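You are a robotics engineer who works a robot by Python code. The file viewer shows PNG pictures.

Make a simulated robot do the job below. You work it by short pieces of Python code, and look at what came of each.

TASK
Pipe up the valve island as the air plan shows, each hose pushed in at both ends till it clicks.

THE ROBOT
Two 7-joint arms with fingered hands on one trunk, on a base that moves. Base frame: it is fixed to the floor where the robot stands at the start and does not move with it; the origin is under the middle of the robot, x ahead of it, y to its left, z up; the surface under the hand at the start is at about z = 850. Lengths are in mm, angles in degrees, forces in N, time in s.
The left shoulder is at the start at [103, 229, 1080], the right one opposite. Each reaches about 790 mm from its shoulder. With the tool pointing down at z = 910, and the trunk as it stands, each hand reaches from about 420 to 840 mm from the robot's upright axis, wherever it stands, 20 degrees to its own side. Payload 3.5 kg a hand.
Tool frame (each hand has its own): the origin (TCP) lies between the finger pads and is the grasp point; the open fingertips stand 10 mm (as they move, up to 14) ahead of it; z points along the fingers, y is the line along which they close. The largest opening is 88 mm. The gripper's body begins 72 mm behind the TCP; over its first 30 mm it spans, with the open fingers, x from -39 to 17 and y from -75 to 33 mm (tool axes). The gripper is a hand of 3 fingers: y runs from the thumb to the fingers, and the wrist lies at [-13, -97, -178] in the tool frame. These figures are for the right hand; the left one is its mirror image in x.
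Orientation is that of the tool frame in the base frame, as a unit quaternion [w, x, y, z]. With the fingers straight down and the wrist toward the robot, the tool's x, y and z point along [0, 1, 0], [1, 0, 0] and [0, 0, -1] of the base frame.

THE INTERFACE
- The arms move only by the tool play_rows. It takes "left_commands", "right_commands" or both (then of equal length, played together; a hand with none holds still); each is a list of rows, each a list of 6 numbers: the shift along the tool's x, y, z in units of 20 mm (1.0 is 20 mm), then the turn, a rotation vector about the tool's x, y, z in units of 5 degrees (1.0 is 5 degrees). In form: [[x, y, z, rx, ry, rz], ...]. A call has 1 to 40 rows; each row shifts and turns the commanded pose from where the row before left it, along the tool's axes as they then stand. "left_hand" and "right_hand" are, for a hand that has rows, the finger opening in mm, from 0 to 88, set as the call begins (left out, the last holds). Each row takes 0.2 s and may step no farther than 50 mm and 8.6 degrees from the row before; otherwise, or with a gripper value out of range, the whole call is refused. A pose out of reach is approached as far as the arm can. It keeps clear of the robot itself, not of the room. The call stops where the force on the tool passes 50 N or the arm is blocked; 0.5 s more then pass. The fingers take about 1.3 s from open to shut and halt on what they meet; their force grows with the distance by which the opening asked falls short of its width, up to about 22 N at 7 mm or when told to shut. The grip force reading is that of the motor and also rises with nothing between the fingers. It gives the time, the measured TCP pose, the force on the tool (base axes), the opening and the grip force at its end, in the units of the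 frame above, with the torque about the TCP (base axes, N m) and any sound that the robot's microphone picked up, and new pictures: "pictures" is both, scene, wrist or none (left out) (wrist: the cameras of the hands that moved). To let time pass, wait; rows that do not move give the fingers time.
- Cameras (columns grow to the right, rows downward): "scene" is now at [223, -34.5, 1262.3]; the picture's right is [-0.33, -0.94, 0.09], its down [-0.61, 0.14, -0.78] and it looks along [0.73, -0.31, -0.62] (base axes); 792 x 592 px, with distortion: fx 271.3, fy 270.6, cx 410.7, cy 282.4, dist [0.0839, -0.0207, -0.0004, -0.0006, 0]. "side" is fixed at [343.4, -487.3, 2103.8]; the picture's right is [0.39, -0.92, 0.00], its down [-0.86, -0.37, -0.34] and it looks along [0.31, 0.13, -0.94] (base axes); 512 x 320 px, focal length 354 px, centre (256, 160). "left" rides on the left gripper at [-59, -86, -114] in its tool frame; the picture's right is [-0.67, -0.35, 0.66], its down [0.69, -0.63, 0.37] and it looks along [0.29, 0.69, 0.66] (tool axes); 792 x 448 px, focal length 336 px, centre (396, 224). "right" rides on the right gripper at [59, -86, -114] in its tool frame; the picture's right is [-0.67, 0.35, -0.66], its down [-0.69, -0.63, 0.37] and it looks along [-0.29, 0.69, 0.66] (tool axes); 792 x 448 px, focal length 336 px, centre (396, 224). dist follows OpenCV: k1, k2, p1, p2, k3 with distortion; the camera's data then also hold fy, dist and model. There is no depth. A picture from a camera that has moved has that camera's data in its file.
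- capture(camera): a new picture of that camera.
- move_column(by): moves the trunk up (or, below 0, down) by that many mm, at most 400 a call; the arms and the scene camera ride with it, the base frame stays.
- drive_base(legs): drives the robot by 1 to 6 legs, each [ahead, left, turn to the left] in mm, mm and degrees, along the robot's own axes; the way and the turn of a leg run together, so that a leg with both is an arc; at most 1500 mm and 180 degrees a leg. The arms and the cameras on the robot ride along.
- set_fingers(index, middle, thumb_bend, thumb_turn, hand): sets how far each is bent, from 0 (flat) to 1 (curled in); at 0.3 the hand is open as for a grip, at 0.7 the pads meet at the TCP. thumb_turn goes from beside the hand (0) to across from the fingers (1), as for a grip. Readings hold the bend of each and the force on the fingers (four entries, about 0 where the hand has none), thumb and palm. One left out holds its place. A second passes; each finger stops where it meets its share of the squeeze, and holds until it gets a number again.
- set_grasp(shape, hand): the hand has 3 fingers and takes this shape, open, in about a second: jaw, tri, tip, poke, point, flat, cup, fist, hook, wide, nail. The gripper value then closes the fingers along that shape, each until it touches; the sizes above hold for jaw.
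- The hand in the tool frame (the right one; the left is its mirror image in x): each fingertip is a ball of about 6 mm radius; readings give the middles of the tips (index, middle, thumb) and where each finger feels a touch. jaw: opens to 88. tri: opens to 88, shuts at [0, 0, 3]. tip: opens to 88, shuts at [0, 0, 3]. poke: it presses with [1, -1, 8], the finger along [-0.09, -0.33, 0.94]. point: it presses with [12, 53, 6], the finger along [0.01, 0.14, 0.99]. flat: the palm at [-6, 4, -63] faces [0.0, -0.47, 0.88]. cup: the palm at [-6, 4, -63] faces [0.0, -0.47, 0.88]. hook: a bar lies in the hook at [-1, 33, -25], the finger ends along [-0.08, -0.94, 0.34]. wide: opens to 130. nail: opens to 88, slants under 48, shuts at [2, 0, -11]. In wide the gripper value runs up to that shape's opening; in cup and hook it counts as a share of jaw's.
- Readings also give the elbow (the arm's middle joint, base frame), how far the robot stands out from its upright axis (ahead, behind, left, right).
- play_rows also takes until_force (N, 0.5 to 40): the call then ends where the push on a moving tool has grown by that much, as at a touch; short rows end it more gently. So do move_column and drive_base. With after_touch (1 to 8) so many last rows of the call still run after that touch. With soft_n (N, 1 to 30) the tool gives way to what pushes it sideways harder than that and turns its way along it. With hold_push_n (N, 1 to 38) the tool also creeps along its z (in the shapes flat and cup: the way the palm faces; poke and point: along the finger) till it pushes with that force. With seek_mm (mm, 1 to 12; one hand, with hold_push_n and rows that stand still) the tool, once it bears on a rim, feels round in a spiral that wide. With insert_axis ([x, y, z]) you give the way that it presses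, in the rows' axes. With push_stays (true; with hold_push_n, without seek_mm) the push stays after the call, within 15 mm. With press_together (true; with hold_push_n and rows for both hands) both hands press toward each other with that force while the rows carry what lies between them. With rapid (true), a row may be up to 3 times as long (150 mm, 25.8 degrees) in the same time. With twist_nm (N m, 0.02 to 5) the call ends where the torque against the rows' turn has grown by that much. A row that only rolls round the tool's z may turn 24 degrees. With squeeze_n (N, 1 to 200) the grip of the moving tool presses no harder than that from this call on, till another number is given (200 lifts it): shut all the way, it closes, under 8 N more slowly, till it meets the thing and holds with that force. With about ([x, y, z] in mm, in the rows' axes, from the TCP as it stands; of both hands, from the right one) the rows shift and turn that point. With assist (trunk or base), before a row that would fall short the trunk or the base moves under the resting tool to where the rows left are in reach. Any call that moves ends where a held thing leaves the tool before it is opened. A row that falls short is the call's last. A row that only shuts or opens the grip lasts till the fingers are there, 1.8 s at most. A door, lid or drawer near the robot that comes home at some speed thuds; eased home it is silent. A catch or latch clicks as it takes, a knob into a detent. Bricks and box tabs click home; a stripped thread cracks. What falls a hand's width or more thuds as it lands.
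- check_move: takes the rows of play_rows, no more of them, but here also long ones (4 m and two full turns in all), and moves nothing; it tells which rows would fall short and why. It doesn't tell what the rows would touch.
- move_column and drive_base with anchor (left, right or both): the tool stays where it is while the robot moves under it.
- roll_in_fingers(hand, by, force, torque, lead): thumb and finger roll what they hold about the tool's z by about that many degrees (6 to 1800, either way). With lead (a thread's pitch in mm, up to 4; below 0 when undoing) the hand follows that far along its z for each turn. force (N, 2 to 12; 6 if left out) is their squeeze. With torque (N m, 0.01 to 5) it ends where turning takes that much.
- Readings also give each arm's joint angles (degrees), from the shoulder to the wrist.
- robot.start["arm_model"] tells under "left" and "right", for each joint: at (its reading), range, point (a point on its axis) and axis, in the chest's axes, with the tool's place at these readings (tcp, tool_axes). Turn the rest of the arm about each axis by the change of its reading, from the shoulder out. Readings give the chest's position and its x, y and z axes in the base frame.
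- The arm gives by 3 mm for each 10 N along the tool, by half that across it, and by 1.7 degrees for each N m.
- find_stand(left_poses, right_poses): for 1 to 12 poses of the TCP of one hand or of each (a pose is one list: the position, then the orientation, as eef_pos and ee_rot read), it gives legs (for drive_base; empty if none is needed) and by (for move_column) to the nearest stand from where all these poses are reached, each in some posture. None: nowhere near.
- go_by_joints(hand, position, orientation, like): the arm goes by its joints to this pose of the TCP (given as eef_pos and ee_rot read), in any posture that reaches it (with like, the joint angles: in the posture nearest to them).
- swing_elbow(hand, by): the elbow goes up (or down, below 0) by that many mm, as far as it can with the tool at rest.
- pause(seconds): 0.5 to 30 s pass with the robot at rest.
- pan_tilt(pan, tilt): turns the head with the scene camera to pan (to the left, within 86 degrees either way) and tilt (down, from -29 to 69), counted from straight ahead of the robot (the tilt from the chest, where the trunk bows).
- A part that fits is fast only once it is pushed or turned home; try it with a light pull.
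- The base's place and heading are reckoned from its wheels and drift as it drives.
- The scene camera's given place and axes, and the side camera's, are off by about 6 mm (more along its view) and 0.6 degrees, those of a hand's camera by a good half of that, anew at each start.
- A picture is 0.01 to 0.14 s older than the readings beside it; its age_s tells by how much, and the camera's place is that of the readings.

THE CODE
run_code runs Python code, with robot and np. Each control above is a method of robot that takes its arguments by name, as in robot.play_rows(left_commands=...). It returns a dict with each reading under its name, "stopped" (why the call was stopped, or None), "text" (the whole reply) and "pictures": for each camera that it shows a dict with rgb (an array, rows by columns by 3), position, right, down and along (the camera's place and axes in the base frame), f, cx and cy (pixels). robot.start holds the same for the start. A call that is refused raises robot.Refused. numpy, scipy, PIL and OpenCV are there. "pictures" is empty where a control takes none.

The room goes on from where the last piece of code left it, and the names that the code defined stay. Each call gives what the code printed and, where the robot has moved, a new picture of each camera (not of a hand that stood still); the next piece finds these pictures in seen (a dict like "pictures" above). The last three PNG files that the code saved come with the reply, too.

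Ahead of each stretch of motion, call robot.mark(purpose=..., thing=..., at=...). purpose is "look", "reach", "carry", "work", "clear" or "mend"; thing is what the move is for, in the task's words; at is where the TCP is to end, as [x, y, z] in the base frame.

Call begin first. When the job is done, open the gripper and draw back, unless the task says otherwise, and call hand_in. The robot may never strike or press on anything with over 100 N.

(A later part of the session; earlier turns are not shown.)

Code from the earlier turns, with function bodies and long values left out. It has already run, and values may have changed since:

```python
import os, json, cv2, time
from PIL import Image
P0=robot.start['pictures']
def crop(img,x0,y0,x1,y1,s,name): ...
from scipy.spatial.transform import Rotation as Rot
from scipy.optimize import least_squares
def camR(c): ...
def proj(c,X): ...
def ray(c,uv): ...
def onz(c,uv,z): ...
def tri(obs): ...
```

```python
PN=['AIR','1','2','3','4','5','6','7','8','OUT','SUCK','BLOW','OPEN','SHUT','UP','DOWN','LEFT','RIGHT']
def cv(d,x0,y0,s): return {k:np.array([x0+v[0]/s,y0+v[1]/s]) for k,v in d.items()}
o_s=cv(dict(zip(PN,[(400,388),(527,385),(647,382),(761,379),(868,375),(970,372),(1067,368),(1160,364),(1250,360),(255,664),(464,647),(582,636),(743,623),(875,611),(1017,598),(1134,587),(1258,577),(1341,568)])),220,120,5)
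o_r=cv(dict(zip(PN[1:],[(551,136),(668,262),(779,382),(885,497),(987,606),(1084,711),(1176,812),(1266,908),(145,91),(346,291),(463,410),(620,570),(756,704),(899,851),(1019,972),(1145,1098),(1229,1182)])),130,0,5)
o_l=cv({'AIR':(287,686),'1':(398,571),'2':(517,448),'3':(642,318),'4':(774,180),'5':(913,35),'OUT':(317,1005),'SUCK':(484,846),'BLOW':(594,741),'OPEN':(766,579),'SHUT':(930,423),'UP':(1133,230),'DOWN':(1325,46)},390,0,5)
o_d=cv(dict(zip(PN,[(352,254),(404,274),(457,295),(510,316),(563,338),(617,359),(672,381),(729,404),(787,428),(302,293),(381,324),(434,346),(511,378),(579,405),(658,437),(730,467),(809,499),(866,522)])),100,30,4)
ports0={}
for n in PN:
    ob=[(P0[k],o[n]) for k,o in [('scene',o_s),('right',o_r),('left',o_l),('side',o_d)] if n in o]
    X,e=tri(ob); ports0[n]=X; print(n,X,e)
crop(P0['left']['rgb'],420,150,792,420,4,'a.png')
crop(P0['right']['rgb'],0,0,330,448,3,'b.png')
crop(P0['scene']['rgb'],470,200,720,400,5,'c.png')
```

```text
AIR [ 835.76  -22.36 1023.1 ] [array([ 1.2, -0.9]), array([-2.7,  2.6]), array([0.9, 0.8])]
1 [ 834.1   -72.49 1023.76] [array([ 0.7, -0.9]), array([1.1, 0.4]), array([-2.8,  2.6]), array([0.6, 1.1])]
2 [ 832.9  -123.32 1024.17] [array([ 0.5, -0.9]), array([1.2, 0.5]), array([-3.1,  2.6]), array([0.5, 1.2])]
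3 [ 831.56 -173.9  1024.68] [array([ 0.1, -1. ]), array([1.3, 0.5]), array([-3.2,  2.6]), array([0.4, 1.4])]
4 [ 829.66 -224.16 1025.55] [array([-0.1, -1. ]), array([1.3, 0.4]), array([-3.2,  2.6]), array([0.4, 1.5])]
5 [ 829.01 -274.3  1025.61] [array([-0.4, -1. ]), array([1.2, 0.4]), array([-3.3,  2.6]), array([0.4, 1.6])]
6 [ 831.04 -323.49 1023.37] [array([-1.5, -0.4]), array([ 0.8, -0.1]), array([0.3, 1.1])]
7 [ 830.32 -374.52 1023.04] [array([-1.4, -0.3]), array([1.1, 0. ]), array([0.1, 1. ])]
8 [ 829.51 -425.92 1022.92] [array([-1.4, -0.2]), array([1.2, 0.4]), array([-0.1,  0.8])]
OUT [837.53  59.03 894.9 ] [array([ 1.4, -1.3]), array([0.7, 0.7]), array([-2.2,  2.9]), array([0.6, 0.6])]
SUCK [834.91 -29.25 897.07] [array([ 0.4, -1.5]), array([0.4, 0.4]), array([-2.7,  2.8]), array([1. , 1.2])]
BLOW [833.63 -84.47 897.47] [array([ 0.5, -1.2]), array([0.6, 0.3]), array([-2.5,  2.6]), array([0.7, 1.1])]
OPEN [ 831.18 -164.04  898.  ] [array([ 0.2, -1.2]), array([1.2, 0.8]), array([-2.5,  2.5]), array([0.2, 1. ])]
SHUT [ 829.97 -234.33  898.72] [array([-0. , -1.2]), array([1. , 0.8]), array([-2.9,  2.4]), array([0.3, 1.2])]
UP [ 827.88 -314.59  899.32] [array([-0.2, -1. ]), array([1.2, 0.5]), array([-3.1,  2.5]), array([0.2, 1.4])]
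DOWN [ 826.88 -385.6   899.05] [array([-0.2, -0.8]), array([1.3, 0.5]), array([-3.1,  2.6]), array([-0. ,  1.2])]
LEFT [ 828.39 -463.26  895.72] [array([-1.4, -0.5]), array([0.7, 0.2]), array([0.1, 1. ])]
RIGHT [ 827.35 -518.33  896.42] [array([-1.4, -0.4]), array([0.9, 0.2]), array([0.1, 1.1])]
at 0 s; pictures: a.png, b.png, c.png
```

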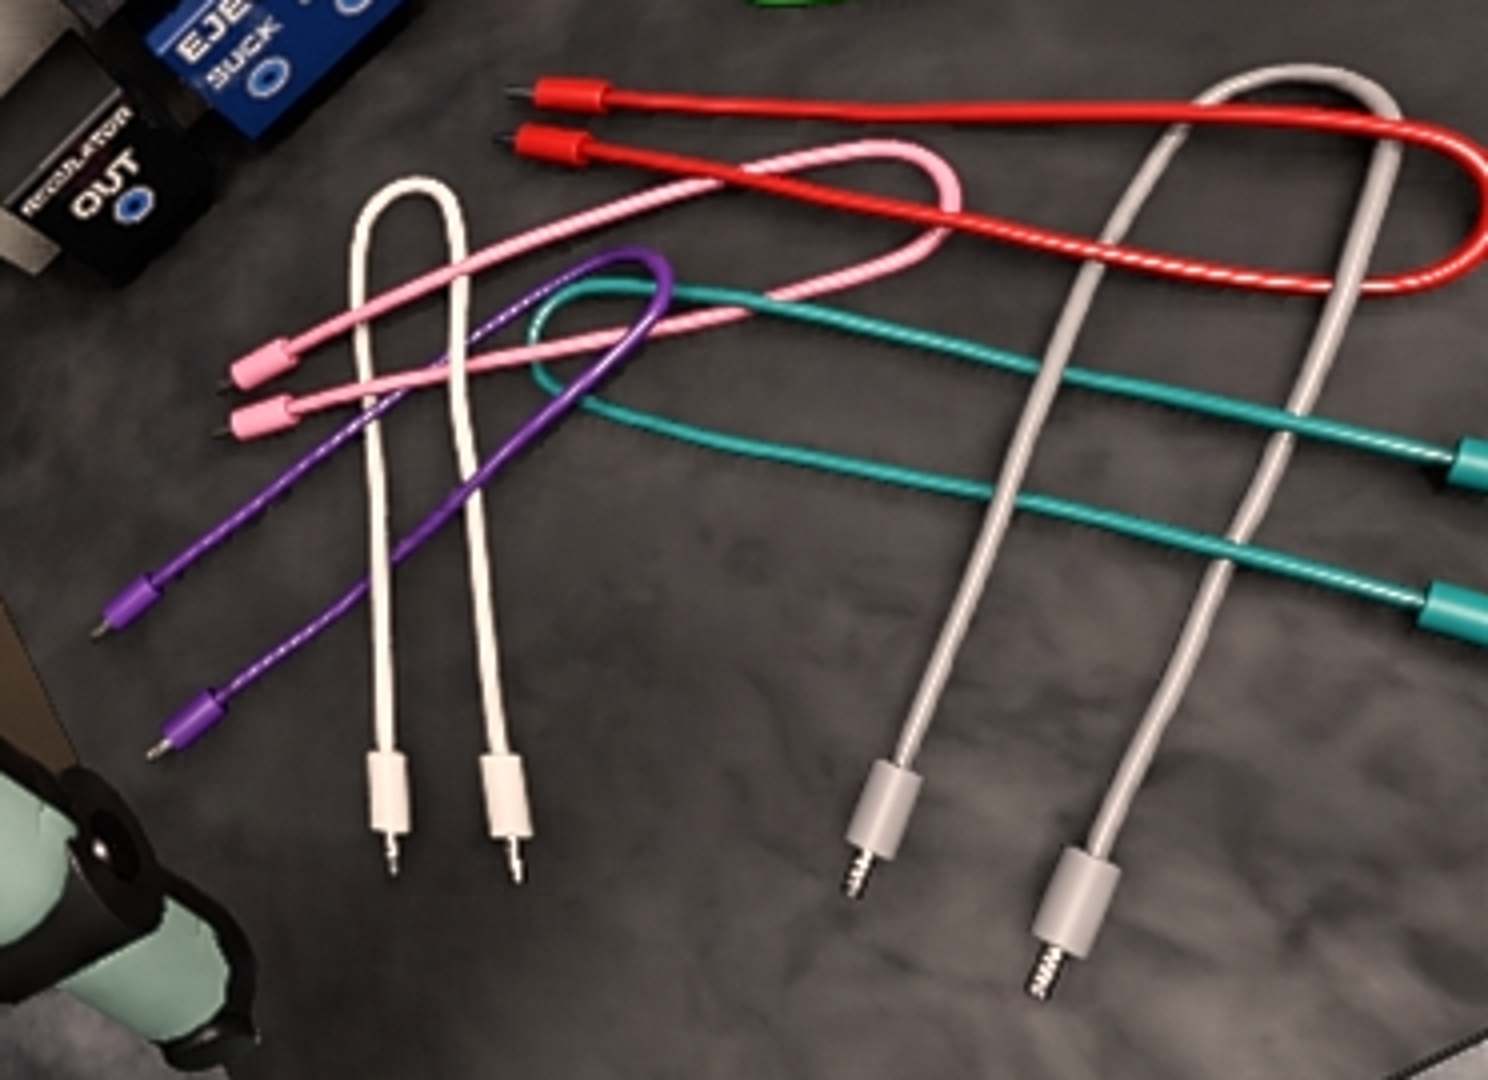

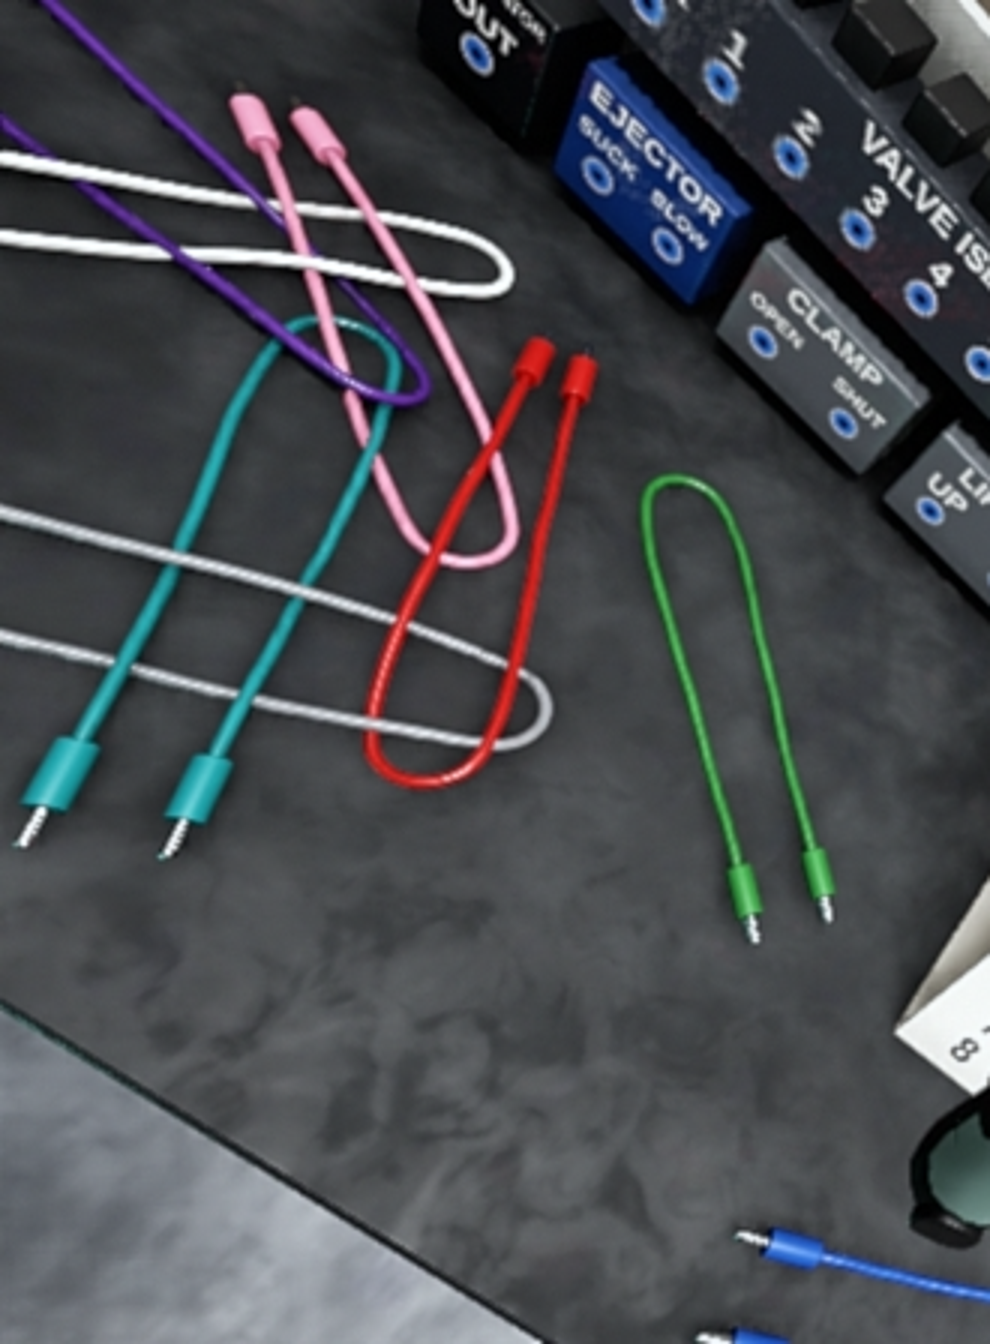

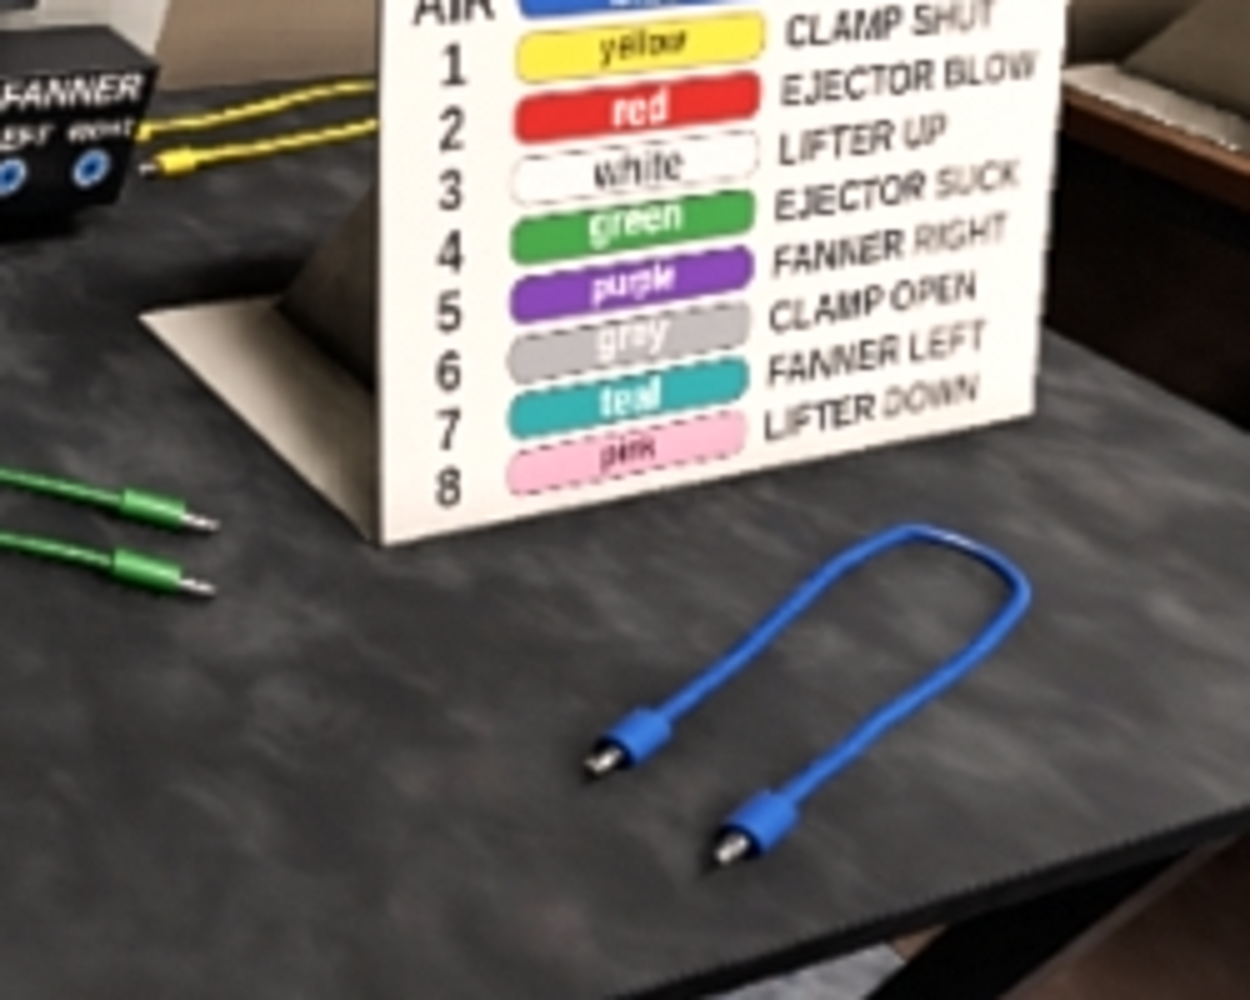

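```python
def trip(d,x0,y0,s):
    o={}
    for k,v in d.items():
        for nm,p in zip('tfr',v):
            if p is not None: o[k+'_'+nm]=np.array([x0+p[0]/s,y0+p[1]/s])
    return o
h_s=trip({'purpleA':[(140,298),(178,290),(260,277)],'purpleB':[(84,414),(128,402),(220,386)],'whiteA':[(240,578),(277,537),(343,472)],'whiteB':[(358,614),(386,572),(444,502)],
'greyA':[(624,686),(666,650),(733,590)],'greyB':[(694,795),(740,755),(810,688)],'tealA':[(1166,662),(1135,630),(1083,578)],'tealB':[(1222,581),(1194,550),(1143,500)],
'greenA':[(1491,270),(1464,263),(1411,250)],'greenB':[(1493,219),(1467,212),(1420,201)],'redA':[None,(815,135),(852,156)],'redB':[None,(845,118),(882,138)],'pinkA':[(437,200),(457,202),(520,207)],'pinkB':[(472,175),(493,173),(556,170)]},140,250,4)
h_s.update(trip({'blueA':[(590,768),(612,752),(655,726)],'blueB':[(720,858),(740,842),(782,808)],'yellowB':[(142,168),(160,163),(195,158)]},470,200,5))
h_l=trip({'purpleA':[(93,636),(110,620),(155,585)],'purpleB':[(150,756),(170,738),(220,698)],'whiteA':[(393,874),(391,830),(387,754)],'whiteB':[(518,882),(512,835),(501,757)],'greyA':[(853,896),(870,850),(899,766)],'greyB':[(1037,997),(1058,946),(1094,856)],'redA':[(492,141),(517,142),(590,148)],'redB':[(507,92),(536,93),(610,97)],'pinkA':[(212,433),(232,424),(293,408)],'pinkB':[(216,389),(236,378),(293,350)]},420,150,4)
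h_r=trip({'tealA':[(20,847),(44,803),(79,741)],'tealB':[(165,857),(185,817),(212,760)],'greenA':[(756,942),(750,912),(740,866)],'greenB':[(829,921),(824,895),(816,850)],'blueA':[(737,1237),(770,1243),(822,1253)]},0,0,3)
h_d=trip({'yellowA':[(985,477),(1001,480),(1031,486)],'yellowB':[(976,519),(992,522),(1023,528)],'blueA':[(679,947),(697,950),(729,954)],'blueB':[(669,1003),(688,1006),(720,1010)],'greenA':[(637,779),(628,765),(613,738)],'greenB':[(682,755),(672,738),(657,712)],'tealA':[(307,815),(307,795),(306,764)],'tealB':[(353,807),(353,786),(353,756)],'greyA':[(148,679),(165,677),(195,674)],'greyB':[(147,730),(163,729),(193,727)],'whiteA':[(78,546),(92,538),(120,523)],'whiteB':[(97,587),(112,578),(140,562)]},100,30,4)
obs={'scene':{**o_s,**h_s},'right':{**o_r,**h_r},'left':{**o_l,**h_l},'side':{**o_d,**h_d}}
names=sorted({n for o in obs.values() for n in o if sum(n in q for q in obs.values())>=2})
def adj(c,p):
    c=dict(c); R=Rot.from_rotvec(np.radians(p[3:])).as_matrix(); M=R@camR(c)
    c['position']=c['position']+camR(c).T@p[:3]; c['right'],c['down'],c['along']=M; return c
X0=np.array([tri([(P0[k],o[n]) for k,o in obs.items() if n in o])[0] for n in names])
cams=['scene','right','left','side']
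sig={'scene':[3,3,6,.35,.35,.35],'side':[3,3,6,.35,.35,.35],'right':[2,2,3,.2,.2,.2],'left':[2,2,3,.2,.2,.2]}
def res(p):
    X=p[24:].reshape(-1,3); r=[]
    for i,k in enumerate(cams):
        c=adj(P0[k],p[6*i:6*i+6]); idx=[j for j,n in enumerate(names) if n in obs[k]]
        w=np.array([1/0.25 if names[j] in PN else 1/0.6 for j in idx])[:,None]
        r.append(((proj(c,X[idx])-np.array([obs[k][names[j]] for j in idx]))*w).ravel()); r.append(p[6*i:6*i+6]/sig[k])
    U=X[[names.index(n) for n in PN[:9]]];L=X[[names.index(n) for n in PN[9:]]]
    r.append((U[:,2]-U[:,2].mean())/.2); r.append((L[:,2]-L[:,2].mean())/.2)
    return np.concatenate(r)
s=least_squares(res,np.r_[np.zeros(24),X0.ravel()],loss='soft_l1')
print(s.x[:24].reshape(4,6), s.cost)
XB=dict(zip(names,s.x[24:].reshape(-1,3)))
for n in PN: print(n,XB[n])
for n in names:
    if n.endswith('_f'):
        k=n[:-2]; print(k,XB.get(k+'_t'),XB[k+'_f'],XB[k+'_r'],np.linalg.norm(XB[k+'_f']-XB[k+'_r']).round(1), np.linalg.norm(XB[k+'_f']-XB[k+'_t']).round(1) if k+'_t' in XB else None)
CB={k:adj(P0[k],s.x[6*i:6*i+6]) for i,k in enumerate(cams)}
```

```text
[[-6.28 -3.7   9.17  0.03 -0.42 -0.26]
 [ 0.95  2.67 -0.44 -0.06  0.02  0.01]
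 [-1.63  1.18  0.14  0.37  0.08  0.05]
 [ 1.31  3.04 11.41  0.1   0.11 -0.21]] 44.358820900224984
AIR [ 831.72  -23.1  1023.99]
1 [ 831.04  -72.99 1023.98]
2 [ 830.16 -123.38 1023.99]
3 [ 829.25 -173.66 1024.01]
4 [ 828.37 -223.84 1024.05]
5 [ 827.87 -273.81 1024.  ]
6 [ 826.89 -324.09 1024.02]
7 [ 825.72 -374.34 1024.  ]
8 [ 824.97 -425.04 1024.  ]
OUT [832.77  56.76 898.56]
SUCK [831.71 -30.65 898.58]
BLOW [830.8  -85.03 898.57]
OPEN [ 828.64 -163.6   898.6 ]
SHUT [ 827.92 -233.7   898.59]
UP [ 826.15 -313.74  898.6 ]
DOWN [ 825.21 -384.12  898.57]
LEFT [ 823.29 -462.23  898.58]
RIGHT [ 822.62 -516.97  898.6 ]
blueA [ 422.98 -499.52  851.25] [ 427.94 -515.87  851.57] [ 435.36 -543.19  852.92] 28.3 17.1
blueB [ 380.39 -509.55  854.75] [ 384.14 -525.01  853.21] [ 390.14 -550.69  856.52] 26.6 16.0
greenA [ 539.92 -413.5   855.97] [ 549.17 -400.96  857.04] [ 566.77 -379.96  855.09] 27.5 15.6
greenB [ 574.67 -440.17  855.73] [ 583.99 -428.1   856.74] [ 601.39 -407.9   856.17] 26.7 15.3
greyA [450.69  22.29 854.27] [458.08   8.57 856.02] [471.73 -15.52 858.89] 27.8 15.7
greyB [408.17   2.05 854.27] [415.41 -12.3  855.03] [428.17 -36.95 858.15] 27.9 16.1
pinkA [735.85 103.85 849.68] [732.42  94.26 849.27] [713.28  64.7  855.81] 35.8 10.2
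pinkB [753.47  89.62 848.89] [747.9   78.37 852.71] [733.37  47.53 860.47] 35.0 13.1
purpleA [692.95 210.49 852.95] [692.86 197.2  854.26] [690.06 166.85 856.81] 30.6 13.4
purpleB [629.54 213.95 852.41] [629.07 199.5  855.04] [629.4  170.21 853.95] 29.3 14.7
redA None [741.33 -85.16 853.35] [ 712.22 -101.39  857.87] 33.6 None
redB None [ 753.94 -105.47  852.98] [ 724.26 -121.65  857.93] 34.2 None
tealA [ 399.44 -162.79  853.63] [ 414.59 -154.99  854.82] [ 438.44 -142.48  856.8 ] 27.0 17.1
tealB [ 422.56 -196.9   852.97] [ 437.19 -189.75  856.21] [ 460.08 -177.47  860.3 ] 26.3 16.6
whiteA [533.1  146.05 853.66] [545.22 136.58 856.06] [568.59 120.01 856.11] 28.6 15.6
whiteB [506.88 107.88 852.78] [519.93 100.03 854.17] [543.07  84.14 856.32] 28.2 15.3
yellowB [ 883.58 -609.    856.43] [ 885.65 -623.65  857.64] [ 889.86 -652.93  857.  ] 29.6 14.8
at 0 s; pictures: none, as the robot has not moved
```

```python
S=CB['scene'];D=CB['side']
def sd(X,Y): return np.array([100+X/4,30+Y/4])
print('card TL',tri([(S,(530+103/6,150+113/6)),(D,sd(850,572))]))
print('card TR',tri([(S,(530+942/6,150+73/6)),(D,sd(1427,802))]))
print('card BL',tri([(S,(530+99/6,150+952/6)),(D,sd(745,815))]))
print('card BR',tri([(S,(530+882/6,150+795/6)),(D,sd(1219,1021))]))
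print('card base back',onz(S,(470+140/5,200+317/5),850))
print('board TL',tri([(S,(187.5,121.5)),(D,sd(192,57))]))
print('board TR',tri([(S,(220+1519/5,120+82/5)),(D,sd(1031,382))]))
print('board BL',onz(S,(220+98/5,120+705/5),849),'BR',onz(D,sd(945,517),849))
print('island TLfront',tri([(S,(220+287/5,120+231/5)),(CB['left'],(390+116/5,650/5))]))
print('island TRfront',tri([(S,(220+1329/5,120+230/5)),(CB['right'],(130+1420/5,885/5))]))
print('coil1 TLfront',tri([(S,(220+455/5,120+148/5)),(CB['left'],(390+192/5,425/5))]))
for p in [(30,591),(560,417),(791,340),(197,238)]: print('table',onz(S,p,849))
for p in [(1475,596),(0,722),(825,1118),(0,478),(1350,1118)]: print('table side',onz(D,sd(*p),849))
for k in ['yellowA','yellowB']:
    print(k,[onz(D,h_d[k+'_'+q],856) for q in 'tfr'])
# arm model
AM=robot.start['arm_model']
def fk(hand,q,allp=False):
    m=AM[hand]; R=np.eye(3); t=np.zeros(3); pts=[]; axs=[]
    for i in range(7):
        a=np.array(m['axis'][i]); a=a/np.linalg.norm(a); p=np.array(m['point'][i])
        pts.append(R@p+t); axs.append(R@a)
        th=np.radians(q[i]-m['at'][i]); K=np.array([[0,-a[2],a[1]],[a[2],0,-a[0]],[-a[1],a[0],0]])
        Ri=np.eye(3)+np.sin(th)*K+(1-np.cos(th))*K@K
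        t=t+R@(p-Ri@p); R=R@Ri
    P=R@np.array(m['tcp'])+t; T=R@np.array(m['tool_axes']).T
    return (P,T,np.array(pts),np.array(axs)) if allp else (P,T)
st=robot.start
CP=np.array(st['chest position']); CA=np.array(st['chest axes']).T
for h in ['left','right']:
    P,T,pts,axs=fk(h,st[h+'_joint angles'],True); print(h,CP+CA@P,st[h+'_eef_pos']); print((CA@T).T); print(CP+pts@CA.T)
    P,T,pts,axs=fk(h,np.zeros(7),True); print('zero',P,T.T,pts,axs,sep='\n')
print(os.cpu_count())
```

```text
card TL (array([ 697.53, -512.54, 1112.55]), [array([0.5, 0.3]), array([-0.1, -0.4])])
card TR (array([ 695.63, -931.84, 1113.91]), [array([0.5, 0.2]), array([-0.1, -0.4])])
card BL (array([ 547.55, -511.43,  852.68]), [array([0.3, 0.2]), array([-0. , -0.2])])
card BR (array([ 543.65, -930.78,  855.06]), [array([0.4, 0.2]), array([-0. , -0.3])])
card base back [ 738.85 -511.7   850.  ]
board TL (array([ 893.51,  132.17, 1135.99]), [array([1.3, 0.6]), array([-0.5, -0.3])])
board TR (array([ 881.04, -584.79, 1136.14]), [array([0.5, 0.3]), array([-0.2, -0.5])])
board BL [889.34 134.92 849.  ] BR [ 876.35 -583.22  849.  ]
island TLfront (array([ 833.67,    5.57, 1083.82]), [array([0.3, 0. ]), array([-0.2,  0.3])])
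island TRfront (array([ 824.98, -451.79, 1085.26]), [array([-0.1, -0.1]), array([-0. ,  0.2])])
coil1 TLfront (array([ 840.43,  -57.85, 1112.62]), [array([-0.,  0.]), array([ 0., -0.])])
table [369.12 246.57 849.  ]
table [ 344.22 -355.52  849.  ]
table [ 339.32 -972.46  849.  ]
table [1019.11  239.5   849.  ]
table side [  992.06 -1052.85   849.  ]
table side [365.23 126.5  849.  ]
table side [ 347.12 -659.63  849.  ]
table side [565.87 249.68 849.  ]
table side [  513.01 -1049.69   849.  ]
yellowA [array([ 925.84, -604.37,  856.  ]), array([ 928.79, -619.08,  856.  ]), array([ 933.96, -646.72,  856.  ])]
yellowB [array([ 882.68, -609.74,  856.  ]), array([ 885.64, -624.29,  856.  ]), array([ 891.18, -652.47,  856.  ])]
left [ 462.89   28.59 1287.3 ] [466.7, 28.5, 1285.2]
[[-0.  1. -0.]
 [ 1.  0.  0.]
 [ 0. -0. -1.]]
[[  86.53  172.81 1046.44]
 [ 103.31  228.87 1079.89]
 [ 153.37  251.19 1151.75]
 [ 273.75  275.1  1325.5 ]
 [ 313.03  210.04 1384.01]
 [ 365.73   41.37 1464.97]
 [ 398.92   41.3  1421.08]]
zero
[   9.5   228.15 -787.15]
[[ 0.   1.  -0. ]
 [ 0.8 -0.  -0.6]
 [-0.6 -0.  -0.8]]
[[  36.3   174.2     0.3 ]
 [  36.34  241.6     0.21]
 [  36.61  241.55  -90.17]
 [  66.24  241.36 -300.81]
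 [  37.68  241.2  -392.37]
 [  38.43  240.96 -586.75]
 [  38.67  240.91 -641.77]]
[[ 0.   -0.96 -0.29]
 [ 1.   -0.    0.  ]
 [-0.    0.    1.  ]
 [-0.   -1.    0.  ]
 [-0.    0.    1.  ]
 [-0.   -0.87  0.5 ]
 [-0.    0.    1.  ]]
right [ 409.04 -367.67 1334.83] [413.7, -369.8, 1332.7]
[[-0.  1.  0.]
 [ 1.  0.  0.]
 [ 0.  0. -1.]]
[[  86.53 -173.19 1046.44]
 [ 101.67 -229.03 1080.92]
 [ 123.83 -301.75 1129.79]
 [ 186.36 -454.11 1264.57]
 [ 229.11 -448.86 1350.29]
 [ 311.66 -380.35 1512.42]
 [ 344.85 -380.35 1468.53]]
zero
[   9.33 -227.41 -786.77]
[[ 0.   1.  -0. ]
 [ 0.8 -0.  -0.6]
 [-0.6 -0.  -0.8]]
[[  36.2  -171.8     0.7 ]
 [  36.21 -239.15    0.78]
 [  36.51 -239.32  -89.6 ]
 [  66.18 -239.56 -300.33]
 [  37.64 -239.64 -391.91]
 [  38.26 -239.87 -586.31]
 [  38.43 -239.88 -641.33]]
[[-0.   -0.96  0.3 ]
 [-1.    0.   -0.  ]
 [ 0.   -0.   -1.  ]
 [-0.   -1.    0.  ]
 [ 0.   -0.   -1.  ]
 [ 0.   -0.87 -0.5 ]
 [ 0.   -0.   -1.  ]]
2
at 0 s; pictures: none, as the robot has not moved
```

```python
def skew(a): return np.array([[0,-a[2],a[1]],[a[2],0,-a[0]],[-a[1],a[0],0]])
MOD={}
for h in ['left','right']:
    m=AM[h]; ax=np.array(m['axis']); ax/=np.linalg.norm(ax,axis=1)[:,None]
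    U,_,Vt=np.linalg.svd(np.array(m['tool_axes']).T)
    MOD[h]=dict(ax=ax,pt=np.array(m['point']),at=np.array(m['at']),K=np.array([skew(a) for a in ax]),tcp=np.array(m['tcp']),T=U@Vt,lim=np.array(m['range']))
def fkb(h,Q):
    m=MOD[h]; N=len(Q); R=np.tile(np.eye(3),(N,1,1)); t=np.zeros((N,3)); pts=np.zeros((N,7,3)); axs=np.zeros((N,7,3))
    th=np.radians(Q-m['at'])
    for i in range(7):
        p=m['pt'][i]; pts[:,i]=R@p+t; axs[:,i]=R@m['ax'][i]; K=m['K'][i]
        Ri=np.eye(3)+np.sin(th[:,i])[:,None,None]*K+(1-np.cos(th[:,i]))[:,None,None]*(K@K)
        R=R@Ri; t=pts[:,i]-R@p
    return R@m['tcp']+t,R@m['T'],pts,axs
def ikb(h,P,T,Q,it=40,margin=3):
    m=MOD[h]; Q=Q.copy(); lo=m['lim'][:,0]+margin; hi=m['lim'][:,1]-margin
    for k in range(it):
        p,R,pts,axs=fkb(h,Q)
        e=np.concatenate([(P-p)/200,Rot.from_matrix(T@R.transpose(0,2,1)).as_rotvec()],1)
        J=np.concatenate([np.cross(axs,p[:,None]-pts)/200,axs],2).transpose(0,2,1)
        n=np.linalg.norm(e,axis=1,keepdims=True); e=e*np.minimum(1,0.6/np.maximum(n,1e-9))
        def sol(J): return (J.transpose(0,2,1)@np.linalg.solve(J@J.transpose(0,2,1)+1e-3*np.eye(6),e[...,None]))[...,0]
        dq=sol(J); blk=((Q<=lo)&(dq<0))|((Q>=hi)&(dq>0))
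        if blk.any(): dq=sol(J*(~blk)[:,None,:])
        Q=np.clip(Q+np.degrees(dq),lo,hi)
    p,R,pts,axs=fkb(h,Q)
    err=np.linalg.norm(P-p,axis=1)+np.degrees(np.linalg.norm(Rot.from_matrix(T@R.transpose(0,2,1)).as_rotvec(),axis=1))
    return Q,err,pts
def Rz(d): return Rot.from_euler('z',d,degrees=True).as_matrix()
def gripR(side,psi,th,roll=0):
    # side=+1: tool y to the left of the stem (wrist on its right); side=-1: the other way
    t=np.radians(th); z=np.array([np.sin(t),0,-np.cos(t)]); y=np.array([0,side,0.]); x=np.cross(y,z)
    return Rz(psi)@Rot.from_euler('x',roll,degrees=True).as_matrix()@np.array([x,y,z]).T
def quat(R): q=Rot.from_matrix(R).as_quat(); return [q[3],q[0],q[1],q[2]]
def qR(q): return Rot.from_quat([q[1],q[2],q[3],q[0]]).as_matrix()
plug={}
for n in names:
    if n.endswith('_f'):
        k=n[:-2]; f=XB[k+'_f'];r=XB[k+'_r']; plug[k]=((f+r)/2,np.degrees(np.arctan2(*(f-r)[[1,0]])))
plug['yellowA']=(np.array([931,-633,856.]),101.)
for k,v in plug.items(): print(k,v[0],round(v[1]))
rng=np.random.default_rng(0)
def chest(bx,by,dz,yaw=0): return Rz(yaw)@(CP-[-2.8,0.9,0])+[bx,by,dz], Rz(yaw)@CA
def sols(h,P,T,ch,n=60):
    cp,ca=ch; lim=MOD[h]['lim']; Q=rng.uniform(lim[:,0],lim[:,1],(n,7))
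    Q,e,pts=ikb(h,np.tile(ca.T@(P-cp),(n,1)),np.tile(ca.T@T,(n,1,1)),Q)
    ok=e<1; return Q[ok],cp+pts[ok]@ca.T
for h,side in [('right',1),('left',-1)]:
  for n in ['OUT','OPEN','RIGHT','AIR','8']:
    P=XB[n]-[17,0,0]; T=gripR(side,-1,22)
    print(h,n,robot.find_stand(**{h+'_poses':[list(P)+quat(T)]}))
```

```text
blueA [ 431.65 -529.53  852.25] 105
blueB [ 387.14 -537.85  854.86] 103
greenA [ 557.97 -390.46  856.07] -130
greenB [ 592.69 -418.    856.46] -131
greyA [464.9   -3.48 857.46] 120
greyB [421.79 -24.62 856.59] 117
pinkA [722.85  79.48 852.54] 57
pinkB [740.64  62.95 856.59] 65
purpleA [691.46 182.02 855.54] 85
purpleB [629.23 184.85 854.49] 91
redA [726.78 -93.27 855.61] 29
redB [ 739.1  -113.56  855.45] 29
tealA [ 426.52 -148.74  855.81] -152
tealB [ 448.63 -183.61  858.26] -152
whiteA [556.91 128.29 856.09] 145
whiteB [531.5   92.09 855.25] 146
yellowB [ 887.75 -638.29  857.32] 98
yellowA [ 931. -633.  856.] 101
right OUT {'stopped': None, 'text': 'legs: [[150.0, 150.0, 0.0]]\nby: -100.0', 'legs': [[150.0, 150.0, 0.0]], 'by': -100.0, 'pictures': {}}
right OPEN {'stopped': None, 'text': 'legs: [[150.0, 0.0, 0.0]]\nby: -100.0', 'legs': [[150.0, 0.0, 0.0]], 'by': -100.0, 'pictures': {}}
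right RIGHT {'stopped': None, 'text': 'legs: [[225.0, -225.0, 0.0]]\nby: 0.0', 'legs': [[225.0, -225.0, 0.0]], 'by': 0.0, 'pictures': {}}
right AIR {'stopped': None, 'text': 'legs: [[150.0, 0.0, 0.0], [0.0, 0.0, 15.0]]\nby: 0.0', 'legs': [[150.0, 0.0, 0.0], [0.0, 0.0, 15.0]], 'by': 0.0, 'pictures': {}}
right 8 {'stopped': None, 'text': 'legs: [[225.0, -150.0, 0.0]]\nby: 0.0', 'legs': [[225.0, -150.0, 0.0]], 'by': 0.0, 'pictures': {}}
left OUT {'stopped': None, 'text': 'legs: [[150.0, -75.0, 0.0]]\nby: -100.0', 'legs': [[150.0, -75.0, 0.0]], 'by': -100.0, 'pictures': {}}
left OPEN {'stopped': None, 'text': 'legs: [[225.0, -150.0, 0.0]]\nby: 0.0', 'legs': [[225.0, -150.0, 0.0]], 'by': 0.0, 'pictures': {}}
left RIGHT {'stopped': None, 'text': 'legs: [[225.0, -450.0, 0.0]]\nby: 0.0', 'legs': [[225.0, -450.0, 0.0]], 'by': 0.0, 'pictures': {}}
left AIR {'stopped': None, 'text': 'legs: [[225.0, -75.0, 0.0]]\nby: 0.0', 'legs': [[225.0, -75.0, 0.0]], 'by': 0.0, 'pictures': {}}
left 8 {'stopped': None, 'text': 'legs: [[225.0, -300.0, 0.0], [0.0, 0.0, -15.0]]\nby: 0.0', 'legs': [[225.0, -300.0, 0.0], [0.0, 0.0, -15.0]], 'by': 0.0, 'pictures': {}}
at 0 s; pictures: scene, side
```

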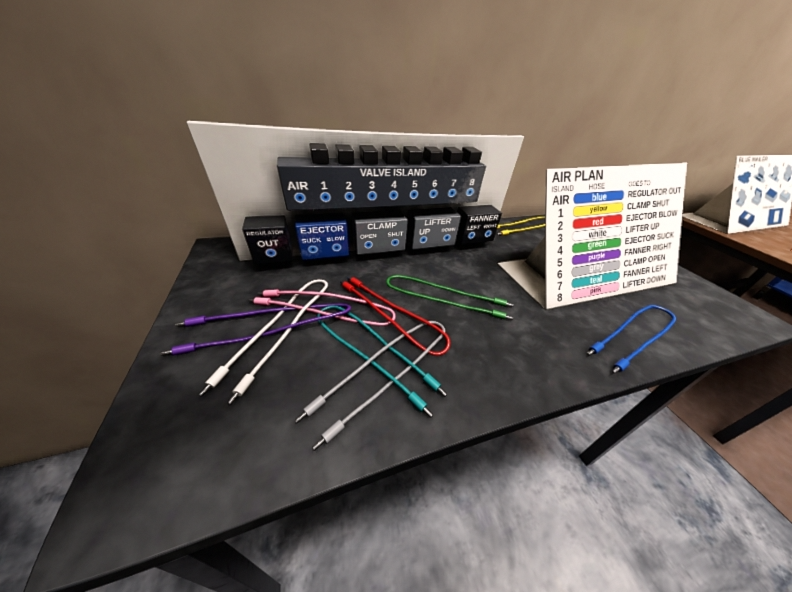

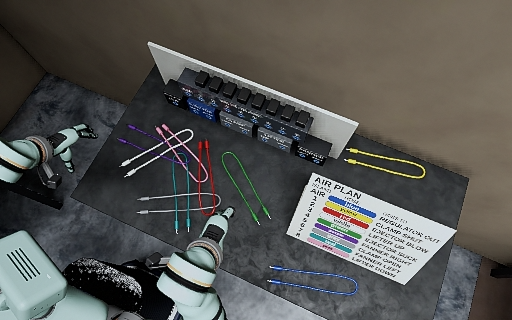

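```python
for P in [[888,-638,858],[950,-100,900],[1000,-100,900],[1050,-100,900],[1100,-100,900],[1200,-100,900]]:
    print(P,robot.find_stand(right_poses=[P+quat(gripR(1,0,22))])['text'].replace('\n',' '))
im=P0['side']['rgb'].astype(float); im=(255*(im/255)**0.6).astype(np.uint8)
crop(im,0,100,280,320,5,'a.png')
im=P0['scene']['rgb'].astype(float); im=(255*(im/255)**0.6).astype(np.uint8)
crop(im,0,300,792,592,2,'b.png')
im=P0['right']['rgb'].astype(float); im=(255*(im/255)**0.55).astype(np.uint8)
crop(im,280,120,700,448,4,'c.png')
```

```text
[888, -638, 858] legs: [[225.0, -450.0, 0.0], [0.0, 0.0, 15.0]] by: 0.0
[950, -100, 900] legs: [[225.0, -75.0, 0.0], [0.0, 0.0, 30.0]] by: 0.0
[1000, -100, 900] legs: [[225.0, -150.0, 0.0], [0.0, 0.0, 60.0]] by: 0.0
[1050, -100, 900] legs: [[675.0, 450.0, 0.0]] by: 0.0
[1100, -100, 900] legs: [[750.0, 450.0, 0.0]] by: 0.0
[1200, -100, 900] legs: [[750.0, 450.0, 0.0]] by: 0.0
at 0 s; pictures: scene, side, a.png, b.png, c.png
```

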